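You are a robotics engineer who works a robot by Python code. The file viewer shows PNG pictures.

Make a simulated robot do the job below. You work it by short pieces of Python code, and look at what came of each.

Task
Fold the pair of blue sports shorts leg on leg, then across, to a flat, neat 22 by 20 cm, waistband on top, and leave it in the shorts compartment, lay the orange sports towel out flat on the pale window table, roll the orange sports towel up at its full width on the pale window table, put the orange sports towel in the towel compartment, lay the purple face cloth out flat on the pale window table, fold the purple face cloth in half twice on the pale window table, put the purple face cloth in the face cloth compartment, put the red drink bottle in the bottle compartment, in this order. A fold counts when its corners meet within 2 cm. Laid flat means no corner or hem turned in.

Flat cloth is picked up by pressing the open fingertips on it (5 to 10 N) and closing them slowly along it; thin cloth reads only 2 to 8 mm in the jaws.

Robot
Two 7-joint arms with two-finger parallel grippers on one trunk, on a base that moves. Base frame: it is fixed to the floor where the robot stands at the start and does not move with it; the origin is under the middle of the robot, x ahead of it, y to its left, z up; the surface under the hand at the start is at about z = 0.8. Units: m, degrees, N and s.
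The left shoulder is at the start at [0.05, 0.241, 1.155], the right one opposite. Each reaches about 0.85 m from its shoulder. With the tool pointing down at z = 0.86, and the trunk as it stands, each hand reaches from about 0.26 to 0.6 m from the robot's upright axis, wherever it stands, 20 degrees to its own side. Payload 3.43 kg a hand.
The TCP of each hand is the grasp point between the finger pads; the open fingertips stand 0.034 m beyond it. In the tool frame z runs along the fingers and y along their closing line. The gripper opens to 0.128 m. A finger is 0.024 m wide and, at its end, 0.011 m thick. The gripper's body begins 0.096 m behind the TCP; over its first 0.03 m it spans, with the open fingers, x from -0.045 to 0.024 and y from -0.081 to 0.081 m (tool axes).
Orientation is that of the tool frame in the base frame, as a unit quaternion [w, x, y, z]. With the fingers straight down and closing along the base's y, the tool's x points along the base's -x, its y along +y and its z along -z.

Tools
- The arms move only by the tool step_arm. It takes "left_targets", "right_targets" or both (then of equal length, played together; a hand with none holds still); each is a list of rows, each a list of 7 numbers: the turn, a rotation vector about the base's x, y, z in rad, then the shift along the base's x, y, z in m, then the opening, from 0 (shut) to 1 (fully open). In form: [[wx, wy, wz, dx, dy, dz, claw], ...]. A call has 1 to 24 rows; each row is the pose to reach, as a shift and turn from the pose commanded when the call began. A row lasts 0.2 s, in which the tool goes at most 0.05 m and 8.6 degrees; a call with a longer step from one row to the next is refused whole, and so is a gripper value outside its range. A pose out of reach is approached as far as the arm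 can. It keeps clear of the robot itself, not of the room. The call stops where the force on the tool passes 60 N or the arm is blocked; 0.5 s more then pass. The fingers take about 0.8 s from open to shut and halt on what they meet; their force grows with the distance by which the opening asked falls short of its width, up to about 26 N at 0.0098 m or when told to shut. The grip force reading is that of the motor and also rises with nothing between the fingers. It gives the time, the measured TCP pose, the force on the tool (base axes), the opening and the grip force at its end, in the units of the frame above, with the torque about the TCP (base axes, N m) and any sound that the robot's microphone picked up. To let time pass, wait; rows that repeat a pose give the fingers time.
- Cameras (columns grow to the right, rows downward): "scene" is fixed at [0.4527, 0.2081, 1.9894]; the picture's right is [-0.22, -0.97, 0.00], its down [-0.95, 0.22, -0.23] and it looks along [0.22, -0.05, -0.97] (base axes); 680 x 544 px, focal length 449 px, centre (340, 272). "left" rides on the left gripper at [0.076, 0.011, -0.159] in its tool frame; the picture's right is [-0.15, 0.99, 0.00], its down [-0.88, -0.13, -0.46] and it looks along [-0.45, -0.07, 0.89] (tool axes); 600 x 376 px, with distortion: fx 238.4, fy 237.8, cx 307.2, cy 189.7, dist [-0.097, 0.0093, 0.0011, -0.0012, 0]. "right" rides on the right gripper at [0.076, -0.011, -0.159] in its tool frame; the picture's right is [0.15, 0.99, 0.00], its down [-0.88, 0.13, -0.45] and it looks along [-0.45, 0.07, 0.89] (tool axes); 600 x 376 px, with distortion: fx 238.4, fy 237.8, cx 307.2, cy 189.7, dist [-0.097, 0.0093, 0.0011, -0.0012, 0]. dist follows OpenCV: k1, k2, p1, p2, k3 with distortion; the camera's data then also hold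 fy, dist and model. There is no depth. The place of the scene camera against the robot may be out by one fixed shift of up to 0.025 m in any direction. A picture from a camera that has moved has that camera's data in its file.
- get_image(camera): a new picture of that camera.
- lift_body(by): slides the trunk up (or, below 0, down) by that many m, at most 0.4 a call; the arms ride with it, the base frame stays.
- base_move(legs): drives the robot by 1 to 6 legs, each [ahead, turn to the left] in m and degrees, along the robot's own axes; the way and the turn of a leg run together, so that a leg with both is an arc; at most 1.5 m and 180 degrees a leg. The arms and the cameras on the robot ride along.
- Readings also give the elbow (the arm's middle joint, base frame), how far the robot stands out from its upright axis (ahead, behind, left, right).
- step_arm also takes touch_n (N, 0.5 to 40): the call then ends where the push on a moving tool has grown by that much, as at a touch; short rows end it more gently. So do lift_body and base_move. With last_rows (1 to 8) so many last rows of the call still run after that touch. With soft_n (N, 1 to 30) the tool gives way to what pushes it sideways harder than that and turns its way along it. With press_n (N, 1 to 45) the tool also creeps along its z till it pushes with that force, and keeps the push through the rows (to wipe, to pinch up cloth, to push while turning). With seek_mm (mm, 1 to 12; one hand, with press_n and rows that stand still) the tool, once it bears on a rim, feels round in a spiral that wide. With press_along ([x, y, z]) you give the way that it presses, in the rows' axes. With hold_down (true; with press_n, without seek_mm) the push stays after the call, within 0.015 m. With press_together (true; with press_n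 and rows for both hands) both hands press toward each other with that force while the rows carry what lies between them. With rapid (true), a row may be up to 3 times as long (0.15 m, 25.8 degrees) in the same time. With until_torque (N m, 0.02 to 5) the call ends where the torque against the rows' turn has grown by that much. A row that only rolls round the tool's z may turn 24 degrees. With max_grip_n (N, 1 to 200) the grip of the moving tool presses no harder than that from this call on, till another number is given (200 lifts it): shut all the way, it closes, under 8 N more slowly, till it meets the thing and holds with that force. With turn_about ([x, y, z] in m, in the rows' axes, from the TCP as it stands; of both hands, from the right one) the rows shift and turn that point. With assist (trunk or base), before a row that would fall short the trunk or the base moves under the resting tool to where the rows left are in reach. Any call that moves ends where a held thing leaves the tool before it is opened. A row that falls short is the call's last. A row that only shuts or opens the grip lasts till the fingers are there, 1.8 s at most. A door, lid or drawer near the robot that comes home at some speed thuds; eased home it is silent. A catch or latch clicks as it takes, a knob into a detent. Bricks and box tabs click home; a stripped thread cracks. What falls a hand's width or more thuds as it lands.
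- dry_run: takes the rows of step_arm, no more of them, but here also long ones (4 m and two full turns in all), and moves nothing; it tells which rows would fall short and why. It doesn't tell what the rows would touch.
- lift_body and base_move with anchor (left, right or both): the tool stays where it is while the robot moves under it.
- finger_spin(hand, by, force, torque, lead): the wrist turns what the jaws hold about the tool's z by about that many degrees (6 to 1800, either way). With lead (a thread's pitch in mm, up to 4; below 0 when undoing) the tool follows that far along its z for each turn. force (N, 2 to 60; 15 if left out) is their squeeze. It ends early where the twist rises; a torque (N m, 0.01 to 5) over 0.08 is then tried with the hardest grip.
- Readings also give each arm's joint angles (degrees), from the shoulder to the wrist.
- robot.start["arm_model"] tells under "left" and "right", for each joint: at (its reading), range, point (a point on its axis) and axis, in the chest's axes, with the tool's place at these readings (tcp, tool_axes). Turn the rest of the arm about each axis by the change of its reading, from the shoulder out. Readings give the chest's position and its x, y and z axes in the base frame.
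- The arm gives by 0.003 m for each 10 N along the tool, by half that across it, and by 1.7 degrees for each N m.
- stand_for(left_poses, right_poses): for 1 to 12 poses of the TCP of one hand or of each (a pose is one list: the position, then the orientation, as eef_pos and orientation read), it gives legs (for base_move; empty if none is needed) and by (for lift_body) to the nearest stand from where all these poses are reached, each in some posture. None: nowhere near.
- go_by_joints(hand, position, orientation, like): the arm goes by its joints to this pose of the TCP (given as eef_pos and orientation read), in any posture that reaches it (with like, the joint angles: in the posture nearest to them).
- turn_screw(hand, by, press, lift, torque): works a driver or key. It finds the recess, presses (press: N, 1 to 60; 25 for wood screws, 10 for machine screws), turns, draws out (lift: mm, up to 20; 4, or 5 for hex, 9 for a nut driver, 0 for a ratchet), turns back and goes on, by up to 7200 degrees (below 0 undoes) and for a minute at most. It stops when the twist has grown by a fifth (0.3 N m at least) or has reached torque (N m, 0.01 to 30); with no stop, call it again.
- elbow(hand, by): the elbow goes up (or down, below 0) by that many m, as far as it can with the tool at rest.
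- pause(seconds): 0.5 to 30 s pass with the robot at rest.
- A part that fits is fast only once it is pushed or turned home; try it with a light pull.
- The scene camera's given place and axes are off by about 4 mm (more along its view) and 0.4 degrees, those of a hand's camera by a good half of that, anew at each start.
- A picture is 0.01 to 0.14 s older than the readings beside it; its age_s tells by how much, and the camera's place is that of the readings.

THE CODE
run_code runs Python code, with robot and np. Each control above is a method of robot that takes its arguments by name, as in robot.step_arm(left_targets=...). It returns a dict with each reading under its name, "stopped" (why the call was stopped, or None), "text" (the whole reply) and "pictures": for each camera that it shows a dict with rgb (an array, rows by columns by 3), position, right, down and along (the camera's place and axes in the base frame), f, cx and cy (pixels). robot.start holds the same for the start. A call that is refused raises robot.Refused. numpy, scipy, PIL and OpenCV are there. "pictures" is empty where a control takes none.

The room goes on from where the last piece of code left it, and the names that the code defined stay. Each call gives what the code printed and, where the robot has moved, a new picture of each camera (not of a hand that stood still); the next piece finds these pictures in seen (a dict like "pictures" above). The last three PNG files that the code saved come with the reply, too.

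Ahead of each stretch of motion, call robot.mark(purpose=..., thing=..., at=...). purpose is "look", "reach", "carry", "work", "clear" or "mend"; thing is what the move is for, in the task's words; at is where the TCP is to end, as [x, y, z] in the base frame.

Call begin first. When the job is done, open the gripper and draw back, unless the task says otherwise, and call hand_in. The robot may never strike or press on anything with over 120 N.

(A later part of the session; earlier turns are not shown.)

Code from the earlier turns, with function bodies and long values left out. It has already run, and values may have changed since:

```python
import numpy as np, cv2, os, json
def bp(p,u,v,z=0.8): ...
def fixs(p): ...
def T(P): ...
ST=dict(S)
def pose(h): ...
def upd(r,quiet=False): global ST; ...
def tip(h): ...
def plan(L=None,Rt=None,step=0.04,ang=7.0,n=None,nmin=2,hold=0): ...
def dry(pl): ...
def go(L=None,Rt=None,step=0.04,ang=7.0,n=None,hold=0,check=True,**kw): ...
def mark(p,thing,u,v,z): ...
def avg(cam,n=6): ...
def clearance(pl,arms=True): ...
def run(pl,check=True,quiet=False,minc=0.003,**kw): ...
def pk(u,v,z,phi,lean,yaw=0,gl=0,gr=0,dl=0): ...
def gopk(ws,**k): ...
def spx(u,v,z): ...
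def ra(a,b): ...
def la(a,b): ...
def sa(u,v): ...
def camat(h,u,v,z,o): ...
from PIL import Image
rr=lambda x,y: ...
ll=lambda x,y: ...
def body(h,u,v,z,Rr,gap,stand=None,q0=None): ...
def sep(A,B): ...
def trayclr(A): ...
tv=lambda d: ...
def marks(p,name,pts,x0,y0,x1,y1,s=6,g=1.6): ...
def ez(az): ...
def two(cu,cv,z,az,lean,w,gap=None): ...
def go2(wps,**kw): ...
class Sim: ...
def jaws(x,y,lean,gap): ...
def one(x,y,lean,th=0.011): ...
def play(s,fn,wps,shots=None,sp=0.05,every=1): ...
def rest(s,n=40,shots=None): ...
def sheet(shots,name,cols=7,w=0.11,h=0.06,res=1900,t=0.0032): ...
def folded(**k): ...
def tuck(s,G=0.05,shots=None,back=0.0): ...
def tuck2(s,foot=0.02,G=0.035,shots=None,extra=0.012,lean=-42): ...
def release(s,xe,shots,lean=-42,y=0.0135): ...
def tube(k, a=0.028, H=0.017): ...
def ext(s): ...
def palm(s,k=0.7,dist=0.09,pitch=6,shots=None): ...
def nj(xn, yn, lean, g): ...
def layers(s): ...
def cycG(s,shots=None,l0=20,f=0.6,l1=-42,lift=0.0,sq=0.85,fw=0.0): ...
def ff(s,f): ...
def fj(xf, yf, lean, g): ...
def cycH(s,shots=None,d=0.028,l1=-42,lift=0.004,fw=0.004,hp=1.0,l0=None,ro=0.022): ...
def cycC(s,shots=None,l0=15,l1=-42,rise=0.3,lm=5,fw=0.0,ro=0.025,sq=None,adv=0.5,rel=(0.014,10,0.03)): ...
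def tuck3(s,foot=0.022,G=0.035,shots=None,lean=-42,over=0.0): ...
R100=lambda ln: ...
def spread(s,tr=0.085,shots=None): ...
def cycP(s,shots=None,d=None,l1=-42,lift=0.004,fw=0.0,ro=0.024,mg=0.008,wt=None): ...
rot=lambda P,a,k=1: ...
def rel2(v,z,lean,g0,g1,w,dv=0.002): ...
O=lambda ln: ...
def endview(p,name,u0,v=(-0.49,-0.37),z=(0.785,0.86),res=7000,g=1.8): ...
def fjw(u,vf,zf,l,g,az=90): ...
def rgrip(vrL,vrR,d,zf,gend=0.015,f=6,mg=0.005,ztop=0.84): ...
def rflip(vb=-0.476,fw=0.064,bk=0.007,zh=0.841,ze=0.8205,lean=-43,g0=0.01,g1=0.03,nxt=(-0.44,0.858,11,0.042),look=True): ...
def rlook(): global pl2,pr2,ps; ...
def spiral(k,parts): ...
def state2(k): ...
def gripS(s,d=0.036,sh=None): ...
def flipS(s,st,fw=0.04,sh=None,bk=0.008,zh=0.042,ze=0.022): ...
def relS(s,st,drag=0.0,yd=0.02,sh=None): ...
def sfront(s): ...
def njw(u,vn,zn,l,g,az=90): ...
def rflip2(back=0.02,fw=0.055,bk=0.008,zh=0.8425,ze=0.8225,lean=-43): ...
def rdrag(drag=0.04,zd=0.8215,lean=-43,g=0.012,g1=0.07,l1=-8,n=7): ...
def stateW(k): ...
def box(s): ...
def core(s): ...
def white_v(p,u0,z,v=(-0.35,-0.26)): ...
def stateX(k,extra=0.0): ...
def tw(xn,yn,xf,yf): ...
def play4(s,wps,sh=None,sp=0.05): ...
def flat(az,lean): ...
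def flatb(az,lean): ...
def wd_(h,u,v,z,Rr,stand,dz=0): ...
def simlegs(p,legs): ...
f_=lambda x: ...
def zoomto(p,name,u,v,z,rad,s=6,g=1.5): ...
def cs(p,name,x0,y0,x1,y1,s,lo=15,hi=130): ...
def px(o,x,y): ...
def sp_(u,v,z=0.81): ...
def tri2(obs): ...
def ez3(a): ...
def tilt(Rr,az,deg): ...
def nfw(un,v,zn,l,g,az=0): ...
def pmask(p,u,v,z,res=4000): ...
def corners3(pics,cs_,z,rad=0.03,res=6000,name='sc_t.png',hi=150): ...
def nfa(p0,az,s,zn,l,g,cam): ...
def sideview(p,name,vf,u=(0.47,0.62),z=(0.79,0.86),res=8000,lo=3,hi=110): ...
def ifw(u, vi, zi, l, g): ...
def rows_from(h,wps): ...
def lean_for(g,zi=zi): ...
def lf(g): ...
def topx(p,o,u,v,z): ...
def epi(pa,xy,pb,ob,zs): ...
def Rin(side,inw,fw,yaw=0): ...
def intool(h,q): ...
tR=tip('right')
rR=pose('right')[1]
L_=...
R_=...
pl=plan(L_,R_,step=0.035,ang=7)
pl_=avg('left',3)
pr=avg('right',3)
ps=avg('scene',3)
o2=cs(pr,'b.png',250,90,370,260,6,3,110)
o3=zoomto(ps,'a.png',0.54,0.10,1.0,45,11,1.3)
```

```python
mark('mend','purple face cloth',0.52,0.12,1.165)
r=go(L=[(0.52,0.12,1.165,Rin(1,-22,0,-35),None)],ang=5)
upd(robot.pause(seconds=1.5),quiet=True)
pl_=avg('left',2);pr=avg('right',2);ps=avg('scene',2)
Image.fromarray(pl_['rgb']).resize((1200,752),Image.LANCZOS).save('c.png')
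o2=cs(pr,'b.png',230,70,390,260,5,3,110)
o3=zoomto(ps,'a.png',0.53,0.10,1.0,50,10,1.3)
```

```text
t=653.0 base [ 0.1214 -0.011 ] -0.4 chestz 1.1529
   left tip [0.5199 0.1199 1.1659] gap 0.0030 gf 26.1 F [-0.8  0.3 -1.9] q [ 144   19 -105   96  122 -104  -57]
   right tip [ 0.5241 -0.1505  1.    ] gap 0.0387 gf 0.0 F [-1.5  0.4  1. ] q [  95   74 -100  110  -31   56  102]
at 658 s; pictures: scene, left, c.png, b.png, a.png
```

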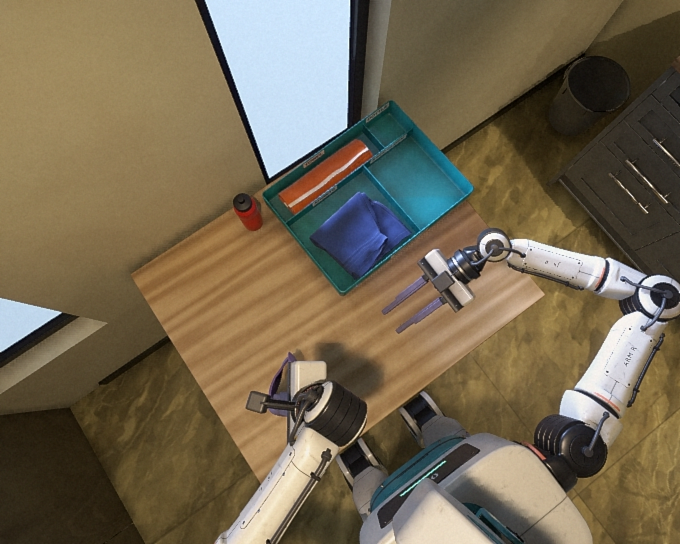

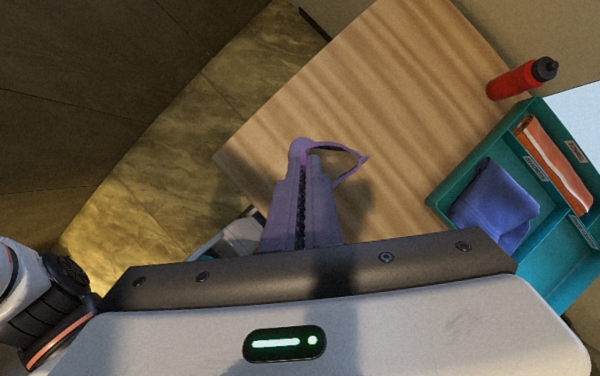

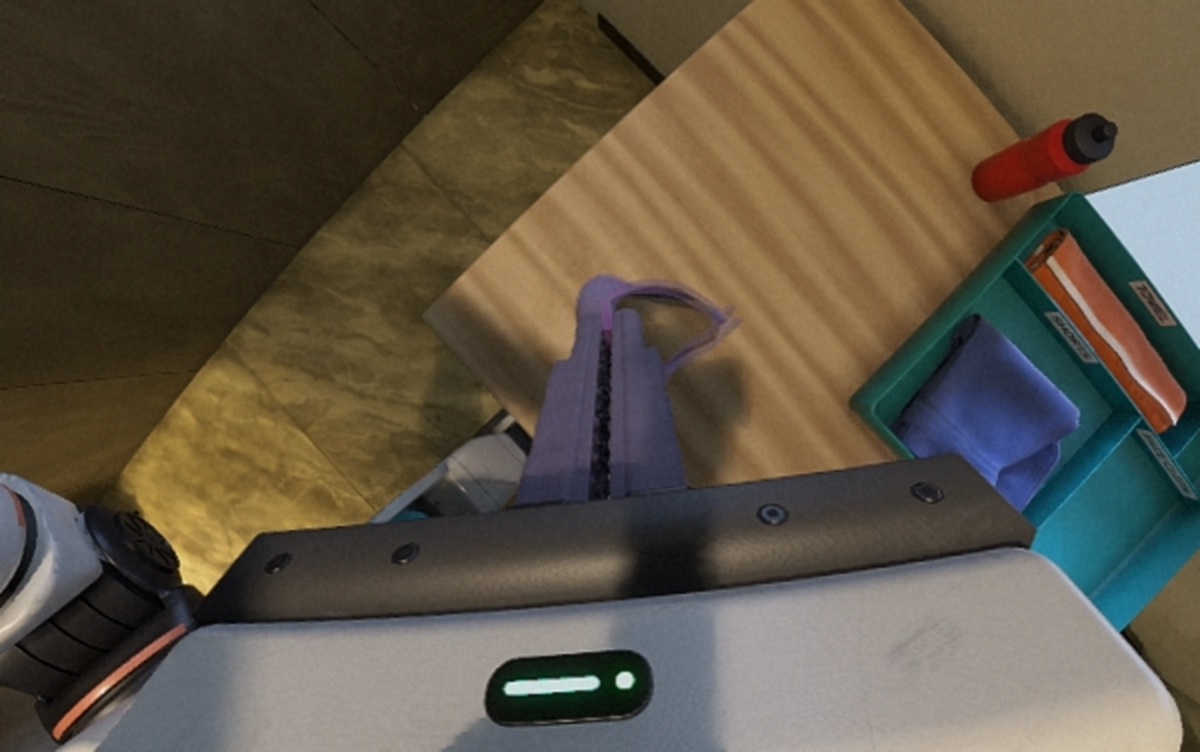

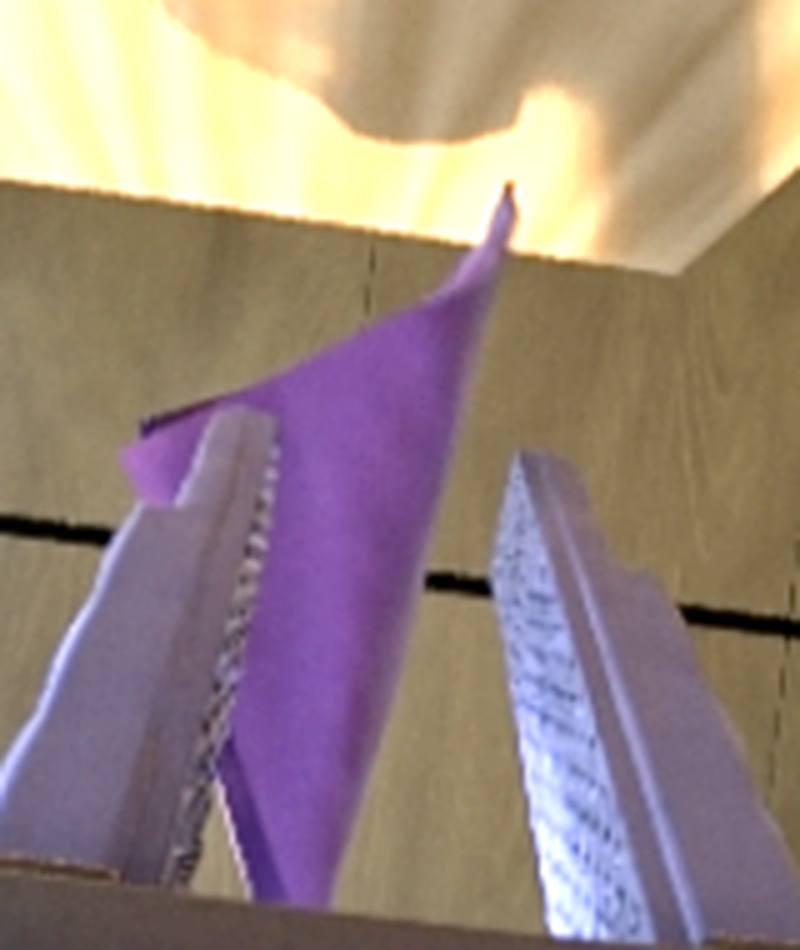

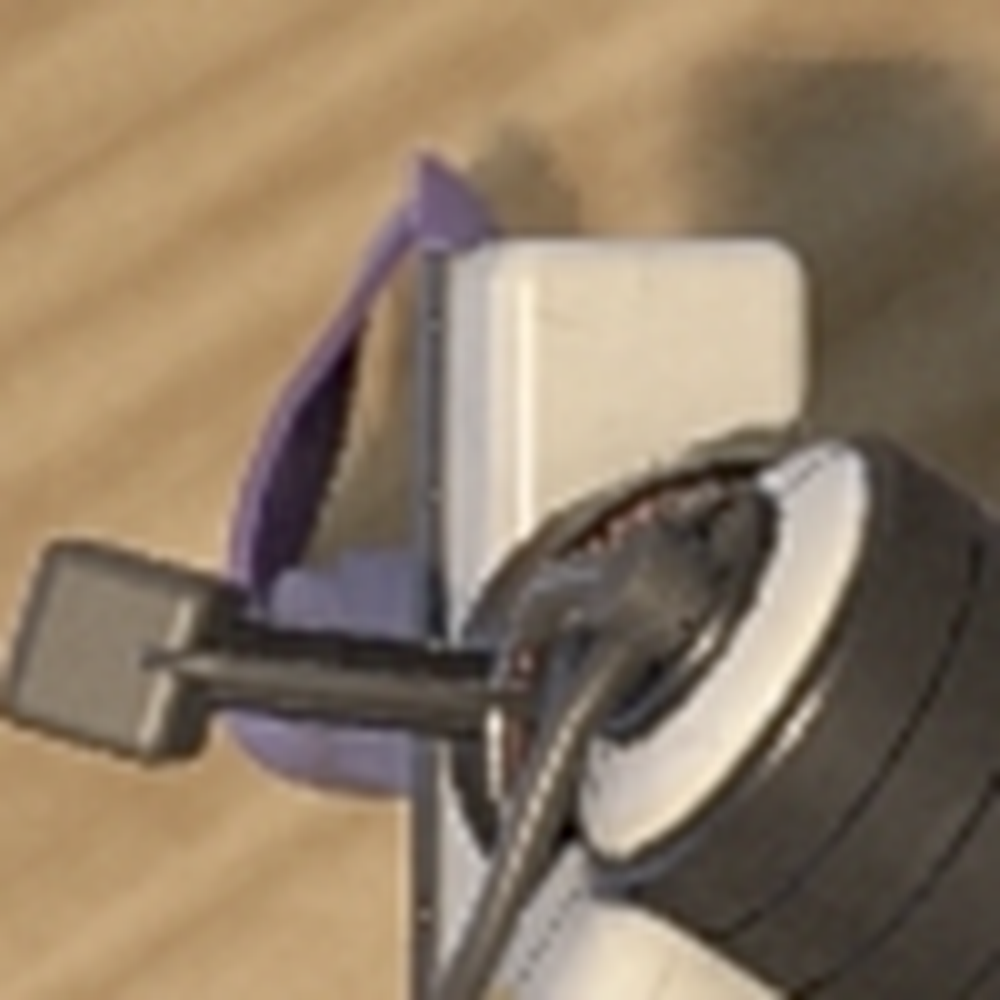

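```python
mark('mend','purple face cloth',0.515,0.135,1.055)
r=go(L=[(0.565,0.12,1.155,Rin(1,-25,0,-25),None),(0.595,0.12,1.135,Rin(1,-28,0,-15),None),(0.572,0.124,1.108,Rin(1,-28,0,-12),None),(0.515,0.135,1.055,Rin(1,-28,0,-10),None)],step=0.016,ang=5)
pl_=avg('left',3);pr=avg('right',3);ps=avg('scene',3)
Image.fromarray(pl_['rgb']).resize((1200,752),Image.LANCZOS).save('c.png')
o2=cs(pr,'b.png',200,60,400,260,5,3,110)
o3=zoomto(ps,'a.png',0.55,0.12,0.92,70,7,1.3)
```

```text
t=660.6 base [ 0.1214 -0.011 ] -0.4 chestz 1.1522
   left tip [0.515  0.1355 1.0545] gap 0.0030 gf 26.1 F [-0.7  1.2 -2.5] q [ 138   12 -117  102  121  -97  -28]
   right tip [ 0.5246 -0.15    1.0001] gap 0.0387 gf 0.1 F [-2.   0.4  1.1] q [  95   74 -100  110  -31   57  102]
at 662 s; pictures: scene, left, c.png, b.png, a.png
```

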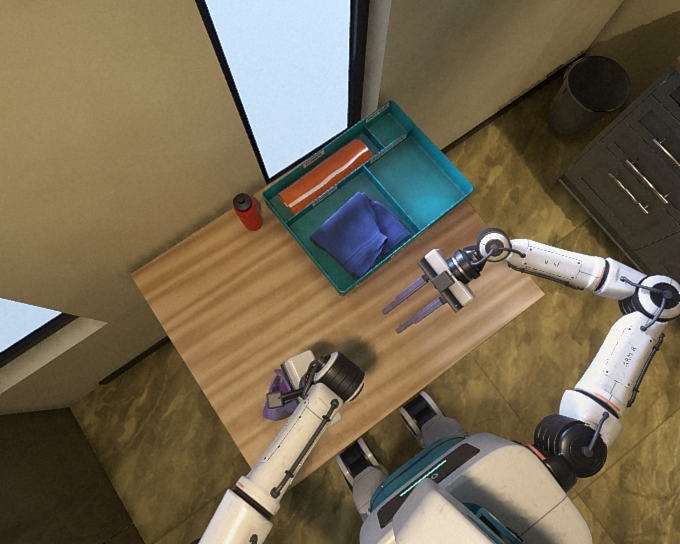

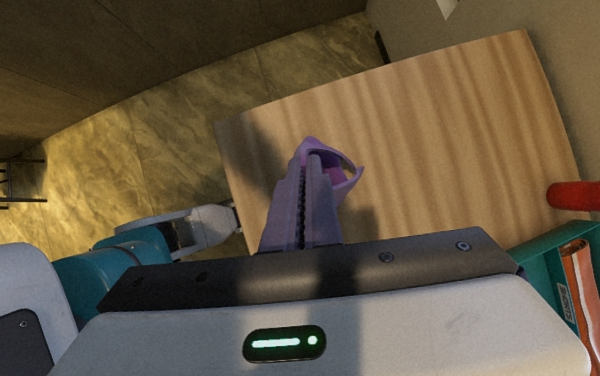

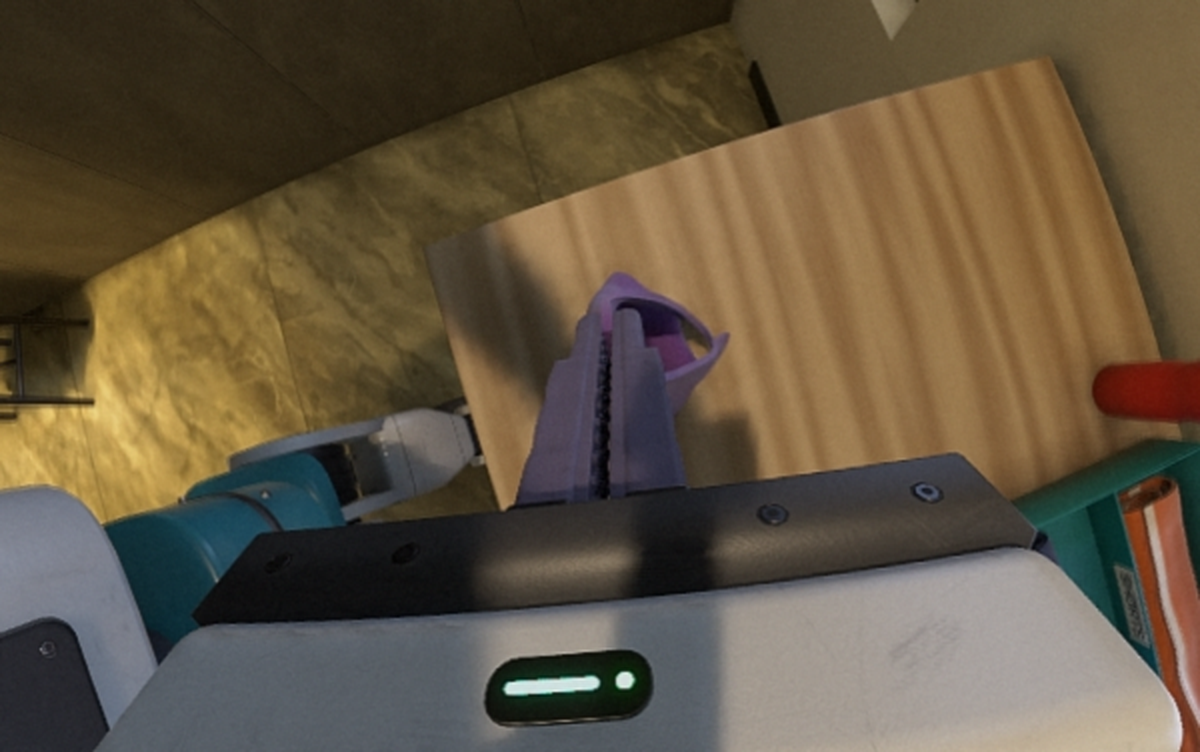

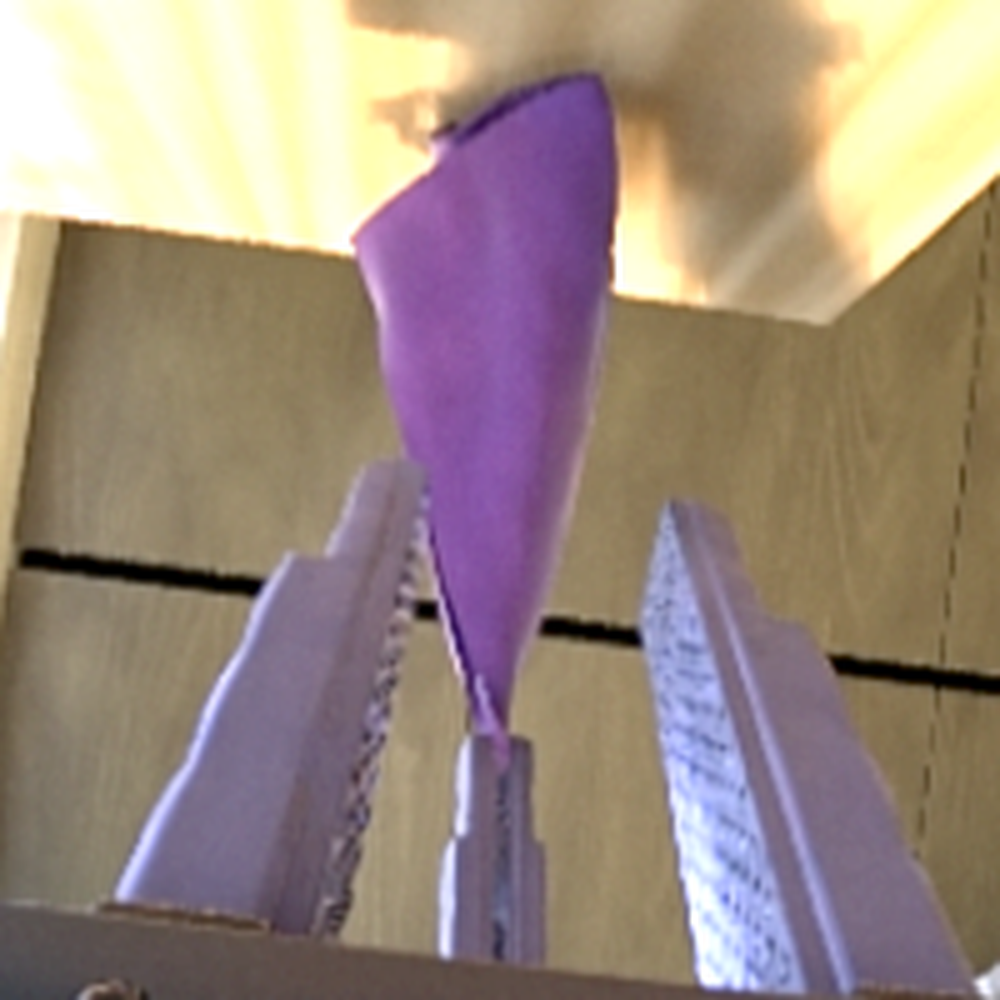

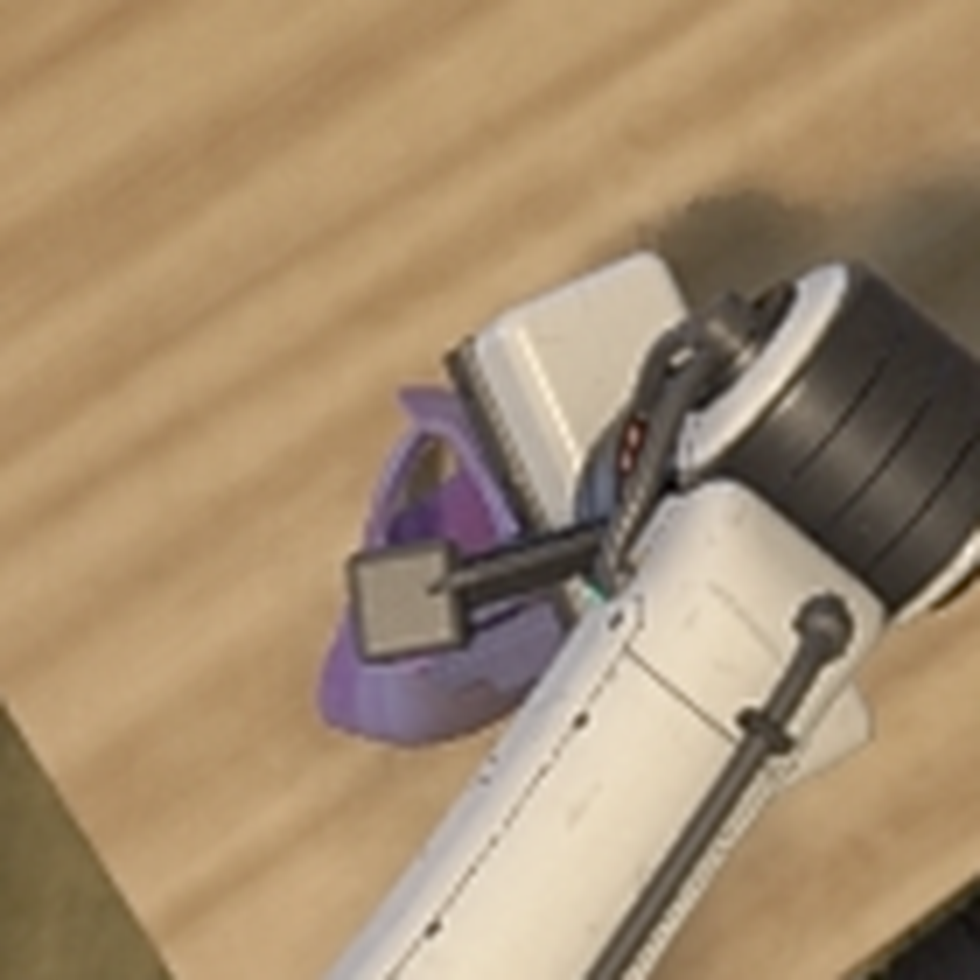

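```python
L_=[(0.52,0.135,1.09,Rin(1,-28,0,-45),None),(0.525,0.135,1.112,Rin(1,-26,0,-90),None),(0.53,0.135,1.118,Rin(1,-24,0,-132),None)]
R_=[(0.525,-0.135,0.985,Rin(-1,67,0),None),(0.53,-0.10,0.955,Rin(-1,73,0),None),(0.535,-0.06,0.93,Rin(-1,78,0),0.03)]
pl=plan(L_,R_,step=0.03,ang=7);print(len(pl['left']),clearance(pl),dry(pl)[:300])
mark('mend','purple face cloth',0.535,0.05,0.9)
r=run(pl)
pl_=avg('left',3);pr=avg('right',3);ps=avg('scene',3)
o1=cs(pl_,'c.png',240,100,420,260,5,3,170)
o2=cs(pr,'b.png',220,70,400,260,5,3,110)
o3=zoomto(ps,'a.png',0.53,0.08,0.92,50,10,1.3)
```

```text
18 (0.22, 0, (22, 5)) every row is in reach
t=665.9 base [ 0.1214 -0.011 ] -0.4 chestz 1.1528
   left tip [0.5303 0.1349 1.118 ] gap 0.0030 gf 26.1 F [ 1.5 -0.4  0. ] q [ 128   54  -91  118  114  -83 -154]
   right tip [ 0.5353 -0.0598  0.9299] gap 0.0288 gf 0.1 F [-2.6  1.2  1.6] q [ 73  60 -99 104 -10  43  72]
at 667 s; pictures: scene, right, left, c.png, b.png, a.png
```

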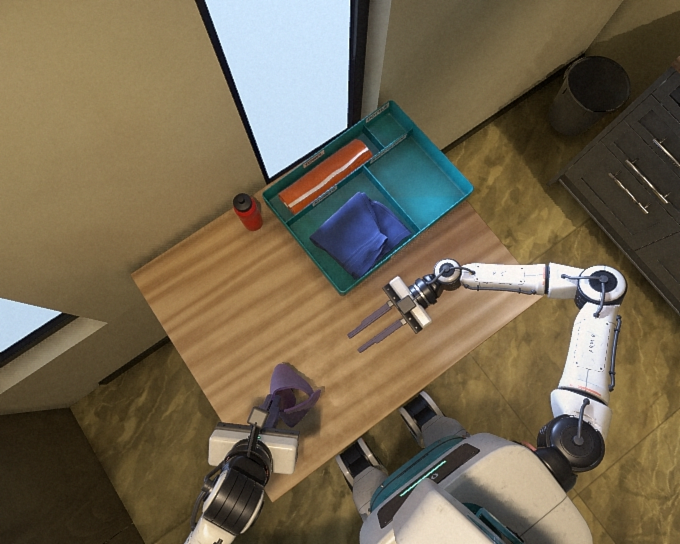

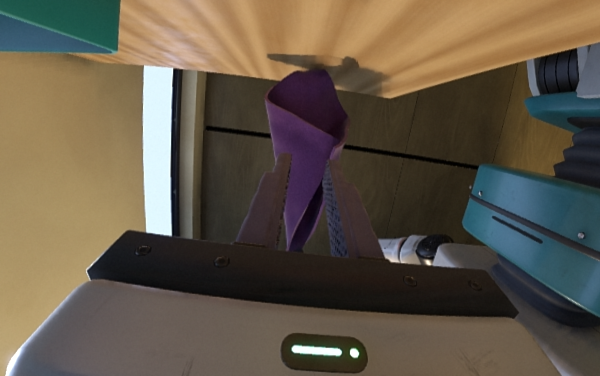

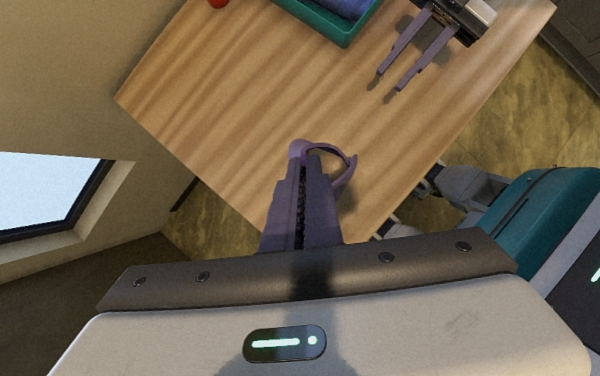

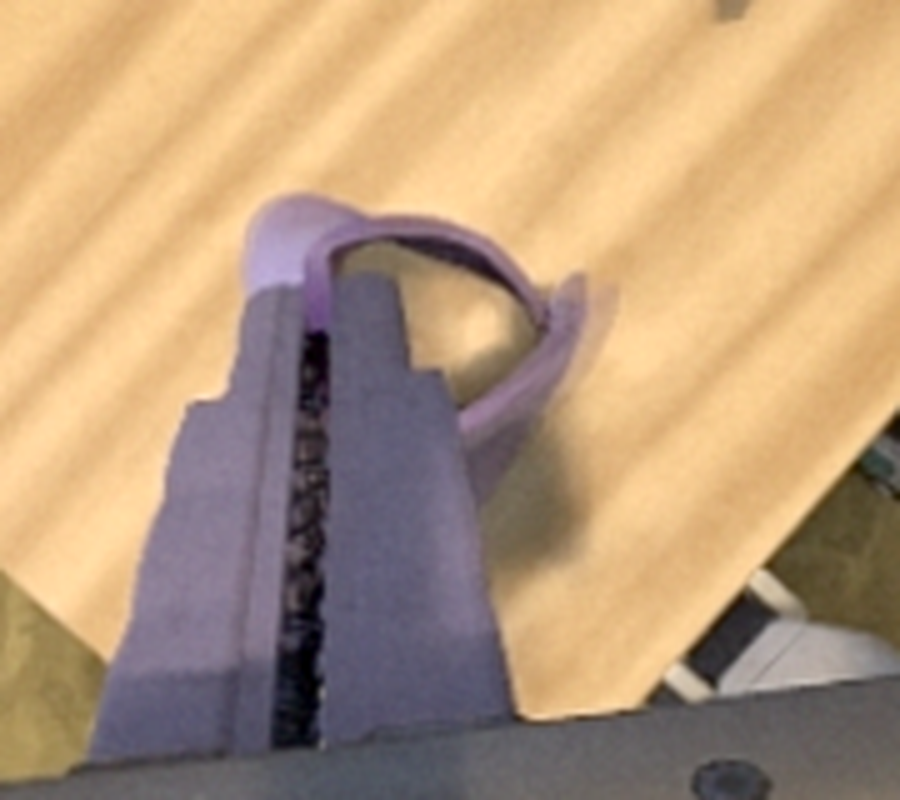

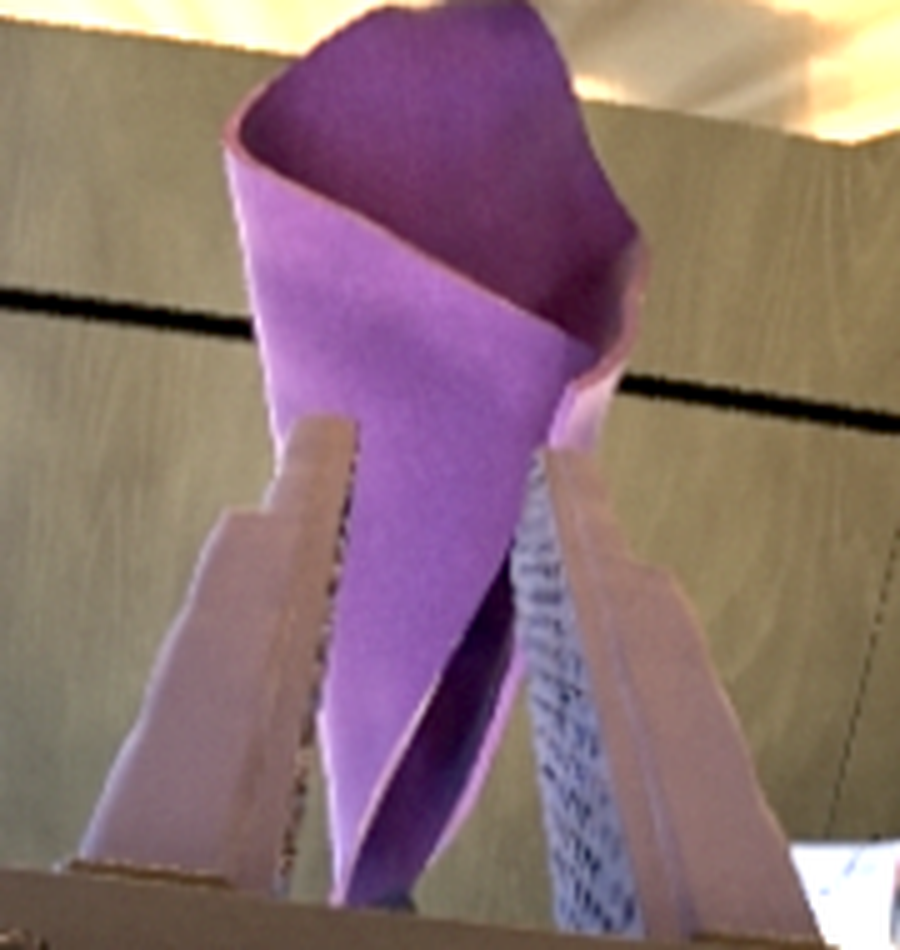

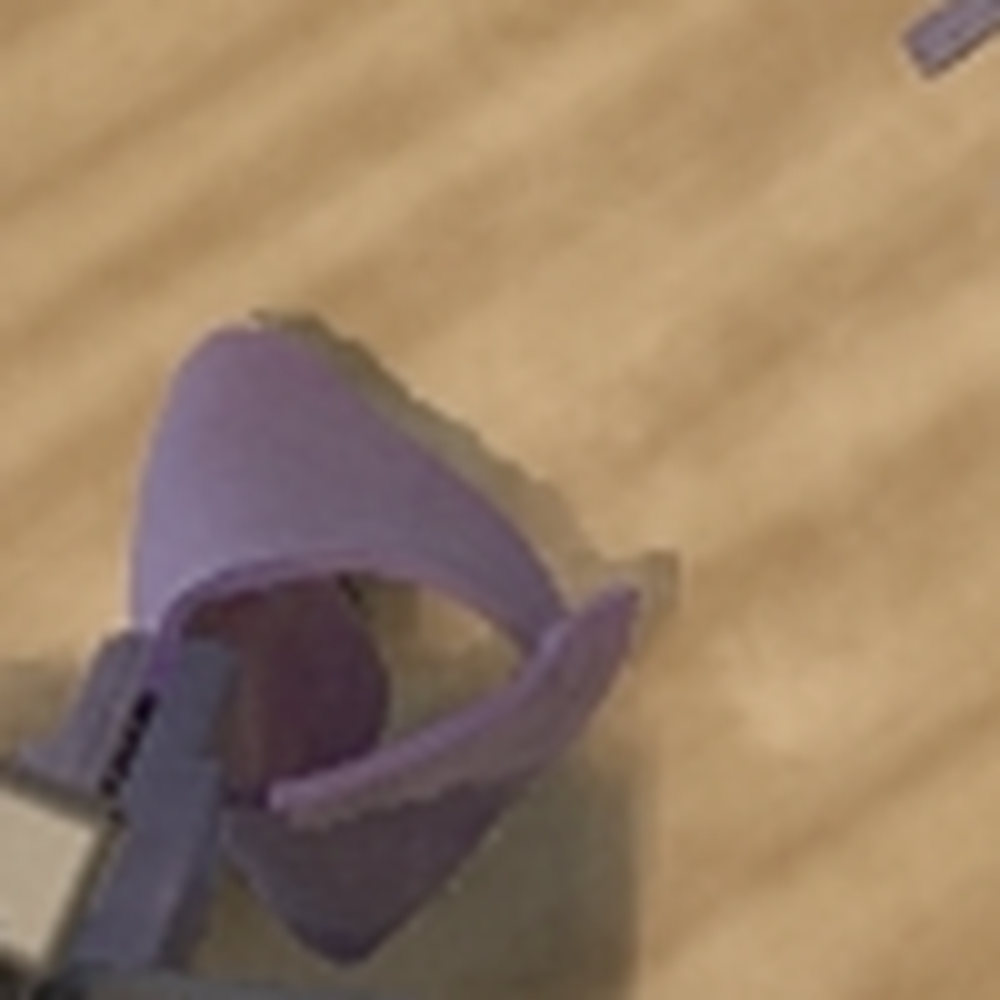

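```python
pl_=avg('left',3);pr=avg('right',3);ps=avg('scene',3)
o1=cs(pl_,'c.png',320,135,380,205,12,3,190)
o2=cs(pr,'b.png',300,105,365,185,11,3,130)
o3=zoomto(ps,'a.png',0.50,0.08,0.90,24,18,1.3)
```

```text
at 667 s; pictures: c.png, b.png, a.png
```

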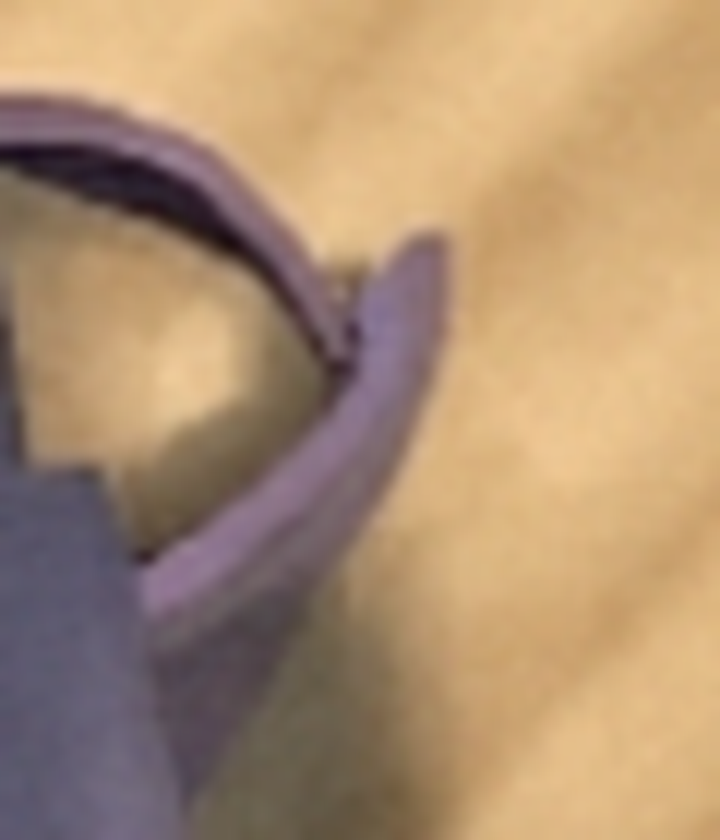

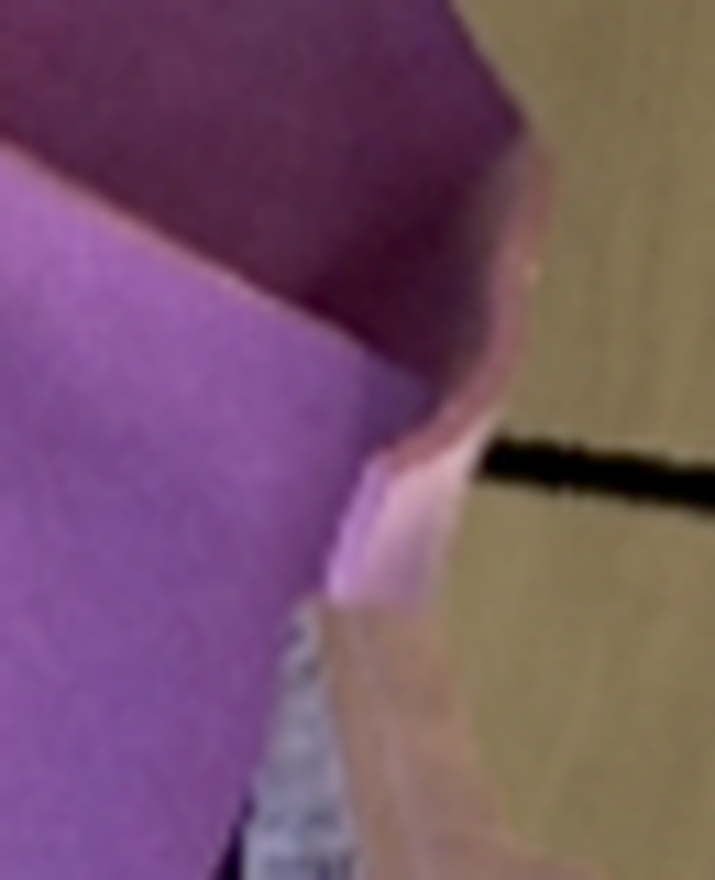

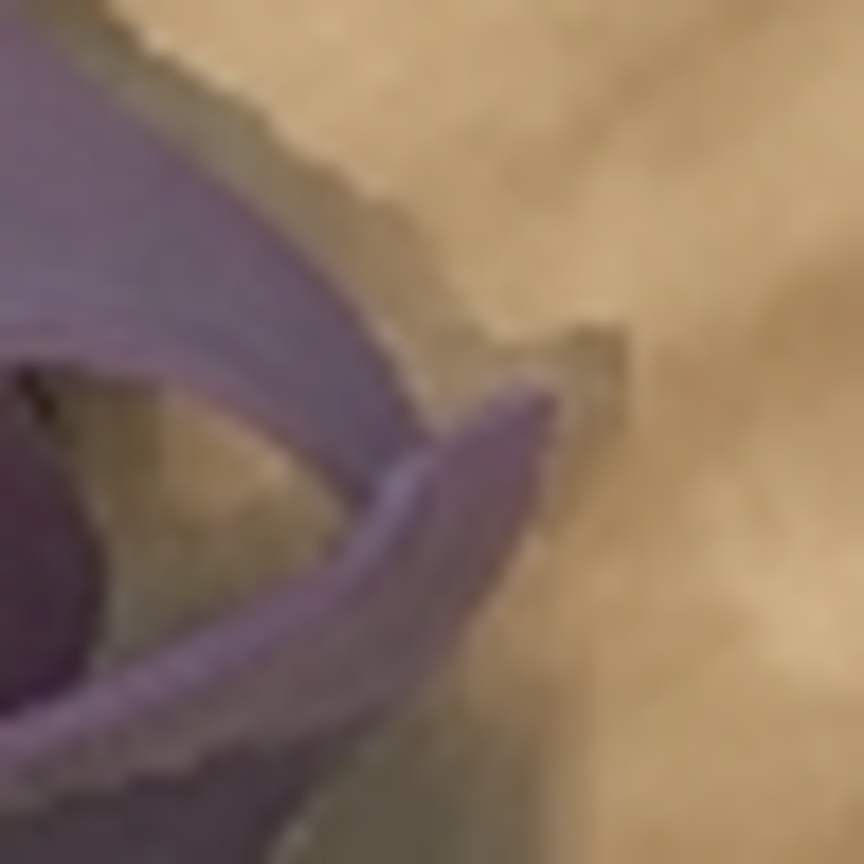

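```python
Cc,res=tri2([(pl_,px(o1,432,235)),(pr,px(o2,378,465)),(ps,px(o3,550,385))]);print('corner',Cc,res)
print('other corner',tri2([(pl_,px(o1,355,370)),(pr,px(o2,432,385))]))
print('lower hem');
for xy in ((545,490),(480,610),(400,710)):
    print(xy);epi(ps,px(o3,*xy),pr,o2,(0.885,0.895,0.905))
print('upper edge')
for xy in ((440,450),(380,520)):
    print(xy);epi(ps,px(o3,*xy),pr,o2,(0.92,0.935,0.95,0.965))
print('other flap lower hem')
for xy in ((420,420),(340,280),(200,140)):
    print(xy);epi(ps,px(o3,*xy),pr,o2,(0.875,0.89,0.905))
```

```text
corner [0.4979 0.065  0.9158] [0.0004, 0.0014, 0.0014]
other corner (array([0.4906, 0.0854, 0.9055]), [0.0025, 0.0025])
lower hem
(545, 490)
   [0.489 0.075 0.885] (np.float64(466.0), np.float64(225.0))
   [0.489 0.074 0.895] (np.float64(453.0), np.float64(305.0))
   [0.489 0.073 0.905] (np.float64(440.0), np.float64(383.0))
(480, 610)
   [0.481 0.09  0.885] (np.float64(502.0), np.float64(235.0))
   [0.481 0.089 0.895] (np.float64(489.0), np.float64(310.0))
   [0.482 0.089 0.905] (np.float64(476.0), np.float64(385.0))
(400, 710)
   [0.477 0.106 0.885] (np.float64(511.0), np.float64(239.0))
   [0.477 0.105 0.895] (np.float64(499.0), np.float64(312.0))
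   [0.477 0.104 0.905] (np.float64(487.0), np.float64(384.0))
upper edge
(440, 450)
   [0.501 0.081 0.92 ] (np.float64(324.0), np.float64(481.0))
   [0.501 0.08  0.935] (np.float64(307.0), np.float64(595.0))
   [0.501 0.079 0.95 ] (np.float64(291.0), np.float64(707.0))
   [0.501 0.078 0.965] (np.float64(275.0), np.float64(818.0))
(380, 520)
   [0.498 0.092 0.92 ] (np.float64(334.0), np.float64(477.0))
   [0.498 0.091 0.935] (np.float64(317.0), np.float64(587.0))
   [0.498 0.09  0.95 ] (np.float64(301.0), np.float64(696.0))
   [0.498 0.088 0.965] (np.float64(285.0), np.float64(804.0))
other flap lower hem
(420, 420)
   [0.506 0.083 0.875] (np.float64(338.0), np.float64(128.0))
   [0.506 0.083 0.89 ] (np.float64(322.0), np.float64(245.0))
   [0.506 0.082 0.905] (np.float64(306.0), np.float64(362.0))
(340, 280)
   [0.527 0.082 0.875] (np.float64(176.0), np.float64(103.0))
   [0.527 0.081 0.89 ] (np.float64(163.0), np.float64(222.0))
   [0.526 0.08  0.905] (np.float64(150.0), np.float64(339.0))
(200, 140)
   [0.553 0.087 0.875] (np.float64(-25.0), np.float64(76.0))
   [0.552 0.086 0.89 ] (np.float64(-34.0), np.float64(194.0))
   [0.551 0.085 0.905] (np.float64(-43.0), np.float64(311.0))
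at 667 s; pictures: none, as the robot has not moved
```

```python
Rc=Rin(-1,82,0,yaw=14);ztT=T(Rc.apply([0,0,1]));print(ztT)
tgt=np.array([0.493,0.082,0.922]);pre=tgt-0.032*ztT
mark('mend','purple face cloth',*tgt)
r=go(Rt=[(0.515,0.0,0.928,Rin(-1,81,0,yaw=10),0.025),(*pre,Rc,0.025)],step=0.025)
pl_=avg('left',3);pr=avg('right',3);ps=avg('scene',3)
o1=cs(pl_,'c.png',310,115,390,205,10,3,190)
o2=cs(pr,'b.png',265,100,355,200,9,3,130)
o3=zoomto(ps,'a.png',0.50,0.07,0.90,24,18,1.3)
```

```text
[-0.2396  0.9609 -0.1392]
t=668.3 base [ 0.1214 -0.011 ] -0.4 chestz 1.1529
   left tip [0.5302 0.1346 1.118 ] gap 0.0030 gf 25.5 F [ 2.1 -1.  -0.2] q [ 128   54  -92  118  114  -83 -154]
   right tip [0.5003 0.0511 0.9264] gap 0.0258 gf 0.0 F [-2.1  1.1  1.6] q [ 70  41 -98  95 -10  46  72]
at 669 s; pictures: scene, right, c.png, b.png, a.png
```

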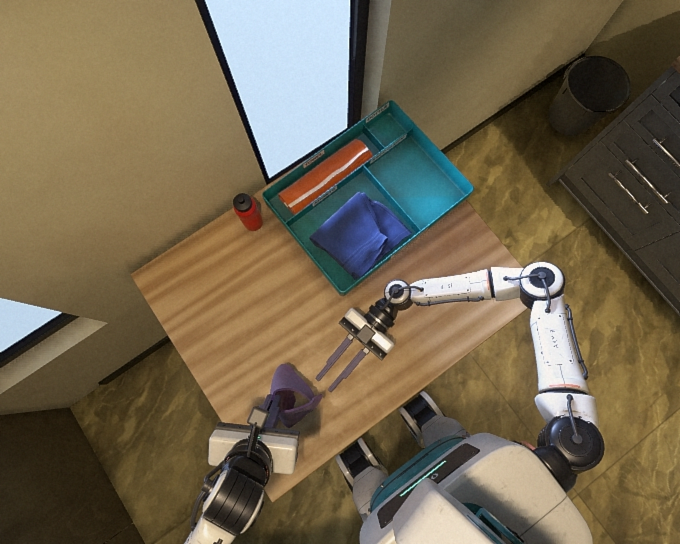

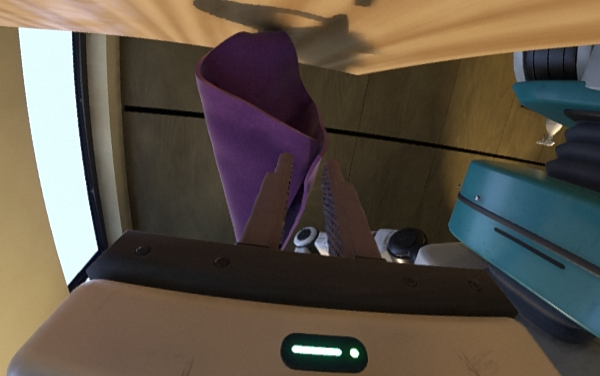

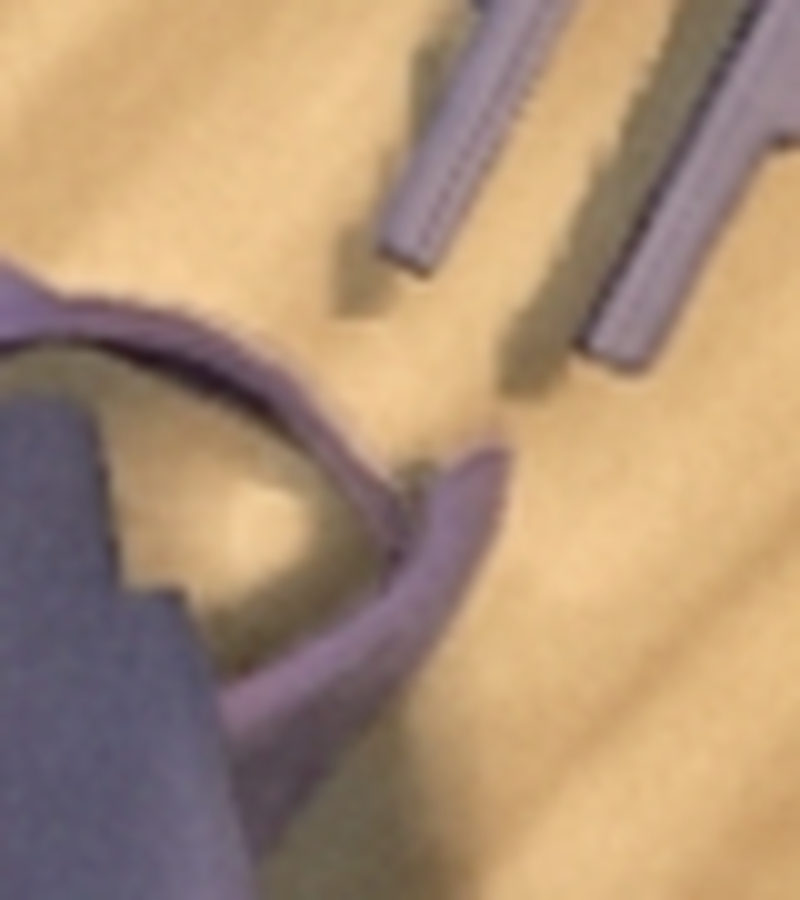

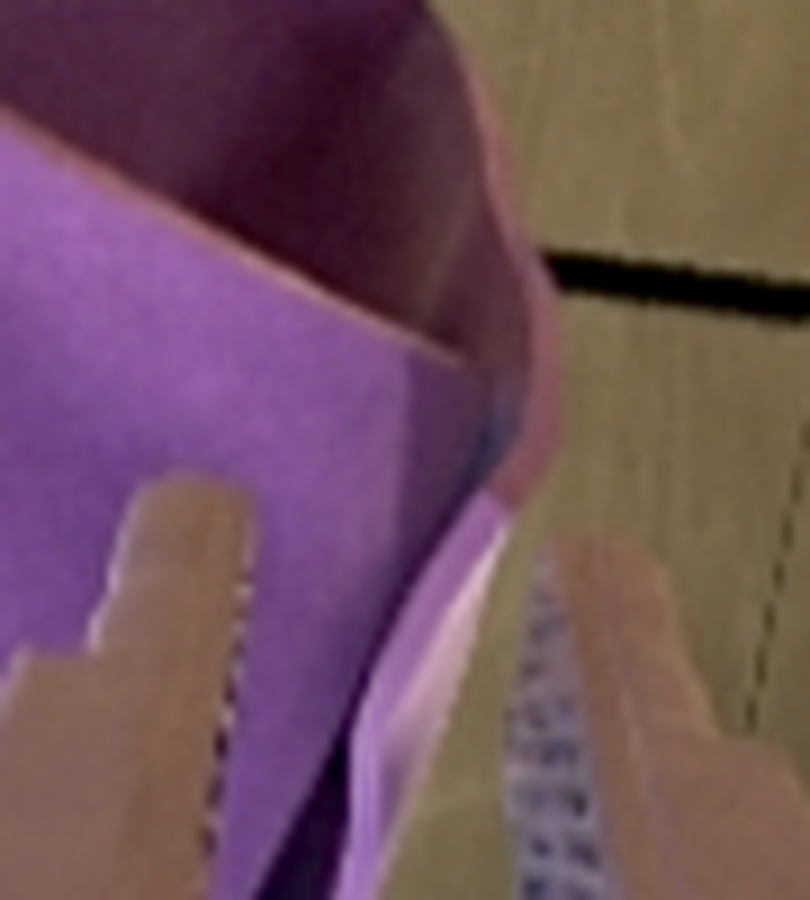

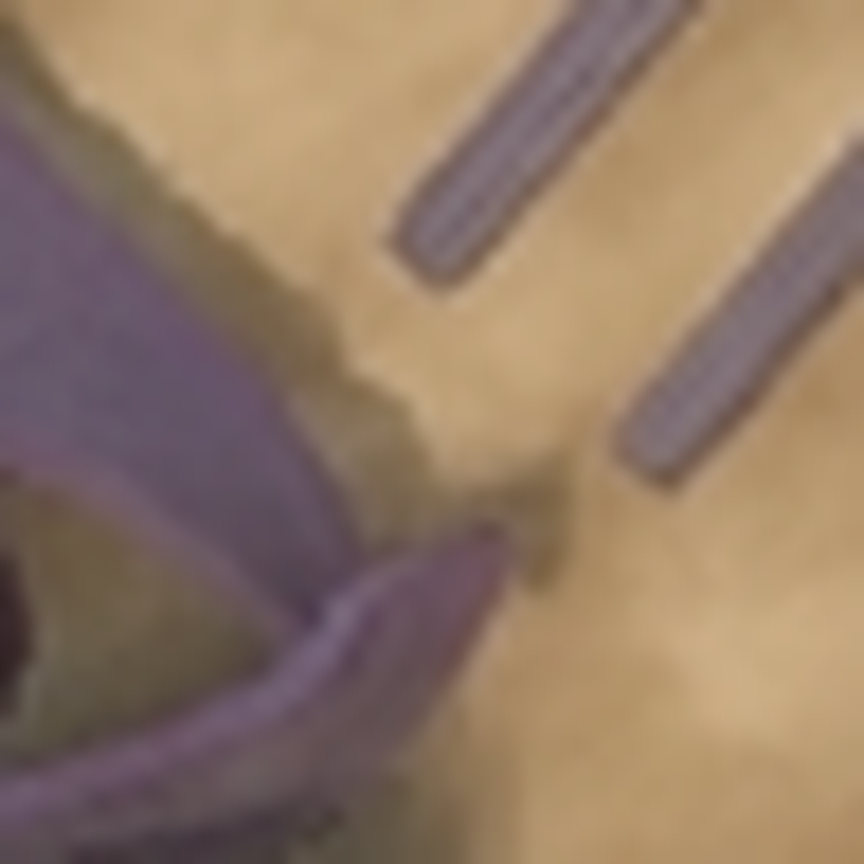

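```python
Cc,res=tri2([(pl_,px(o1,497,445)),(pr,px(o2,497,497)),(ps,px(o3,510,533))]);ct=intool('right',Cc);print(Cc,res,ct)
p_,r_=pose('right')
off=np.array([ct[0]-0.007,ct[1]+0.0015,ct[2]+0.018]);print(off)
assert abs(off[0])<0.015 and abs(off[1])<0.015 and 0.02<off[2]<0.045
mid=T(p_+r_.apply([off[0],off[1],0.034+0.010]));tg=T(p_+r_.apply(off+[0,0,0.034]))
pl=plan(Rt=[(*mid,r_,None),(*tg,r_,None)],step=0.012)
last=pl['right'][-1]
pl['right']+= [(last[0],last[1],0.11),(last[0],last[1],0.0),(last[0],last[1],0.0)]
r=run(pl)
pl_=avg('left',3);pr=avg('right',3);ps=avg('scene',3)
o1=cs(pl_,'c.png',310,115,390,205,10,3,190)
o2=cs(pr,'b.png',265,100,355,200,9,3,130)
o3=zoomto(ps,'a.png',0.50,0.07,0.90,24,18,1.3)
```

```text
[0.4867 0.0676 0.9163] [0.001, 0.0018, 0.0008] [0.0074 0.0092 0.0205]
[0.0004 0.0107 0.0385]
t=671.8 base [ 0.1214 -0.011 ] -0.4 chestz 1.1529
   left tip [0.5301 0.1349 1.118 ] gap 0.0030 gf 26.1 F [ 2.  -1.1 -0.3] q [ 128   54  -92  118  114  -83 -154]
   right tip [0.4813 0.0855 0.9206] gap 0.0027 gf 26.0 F [-2.7 -0.5  1.6] q [ 69  37 -98  98 -11  39  72]
at 672 s; pictures: scene, right, c.png, b.png, a.png
```

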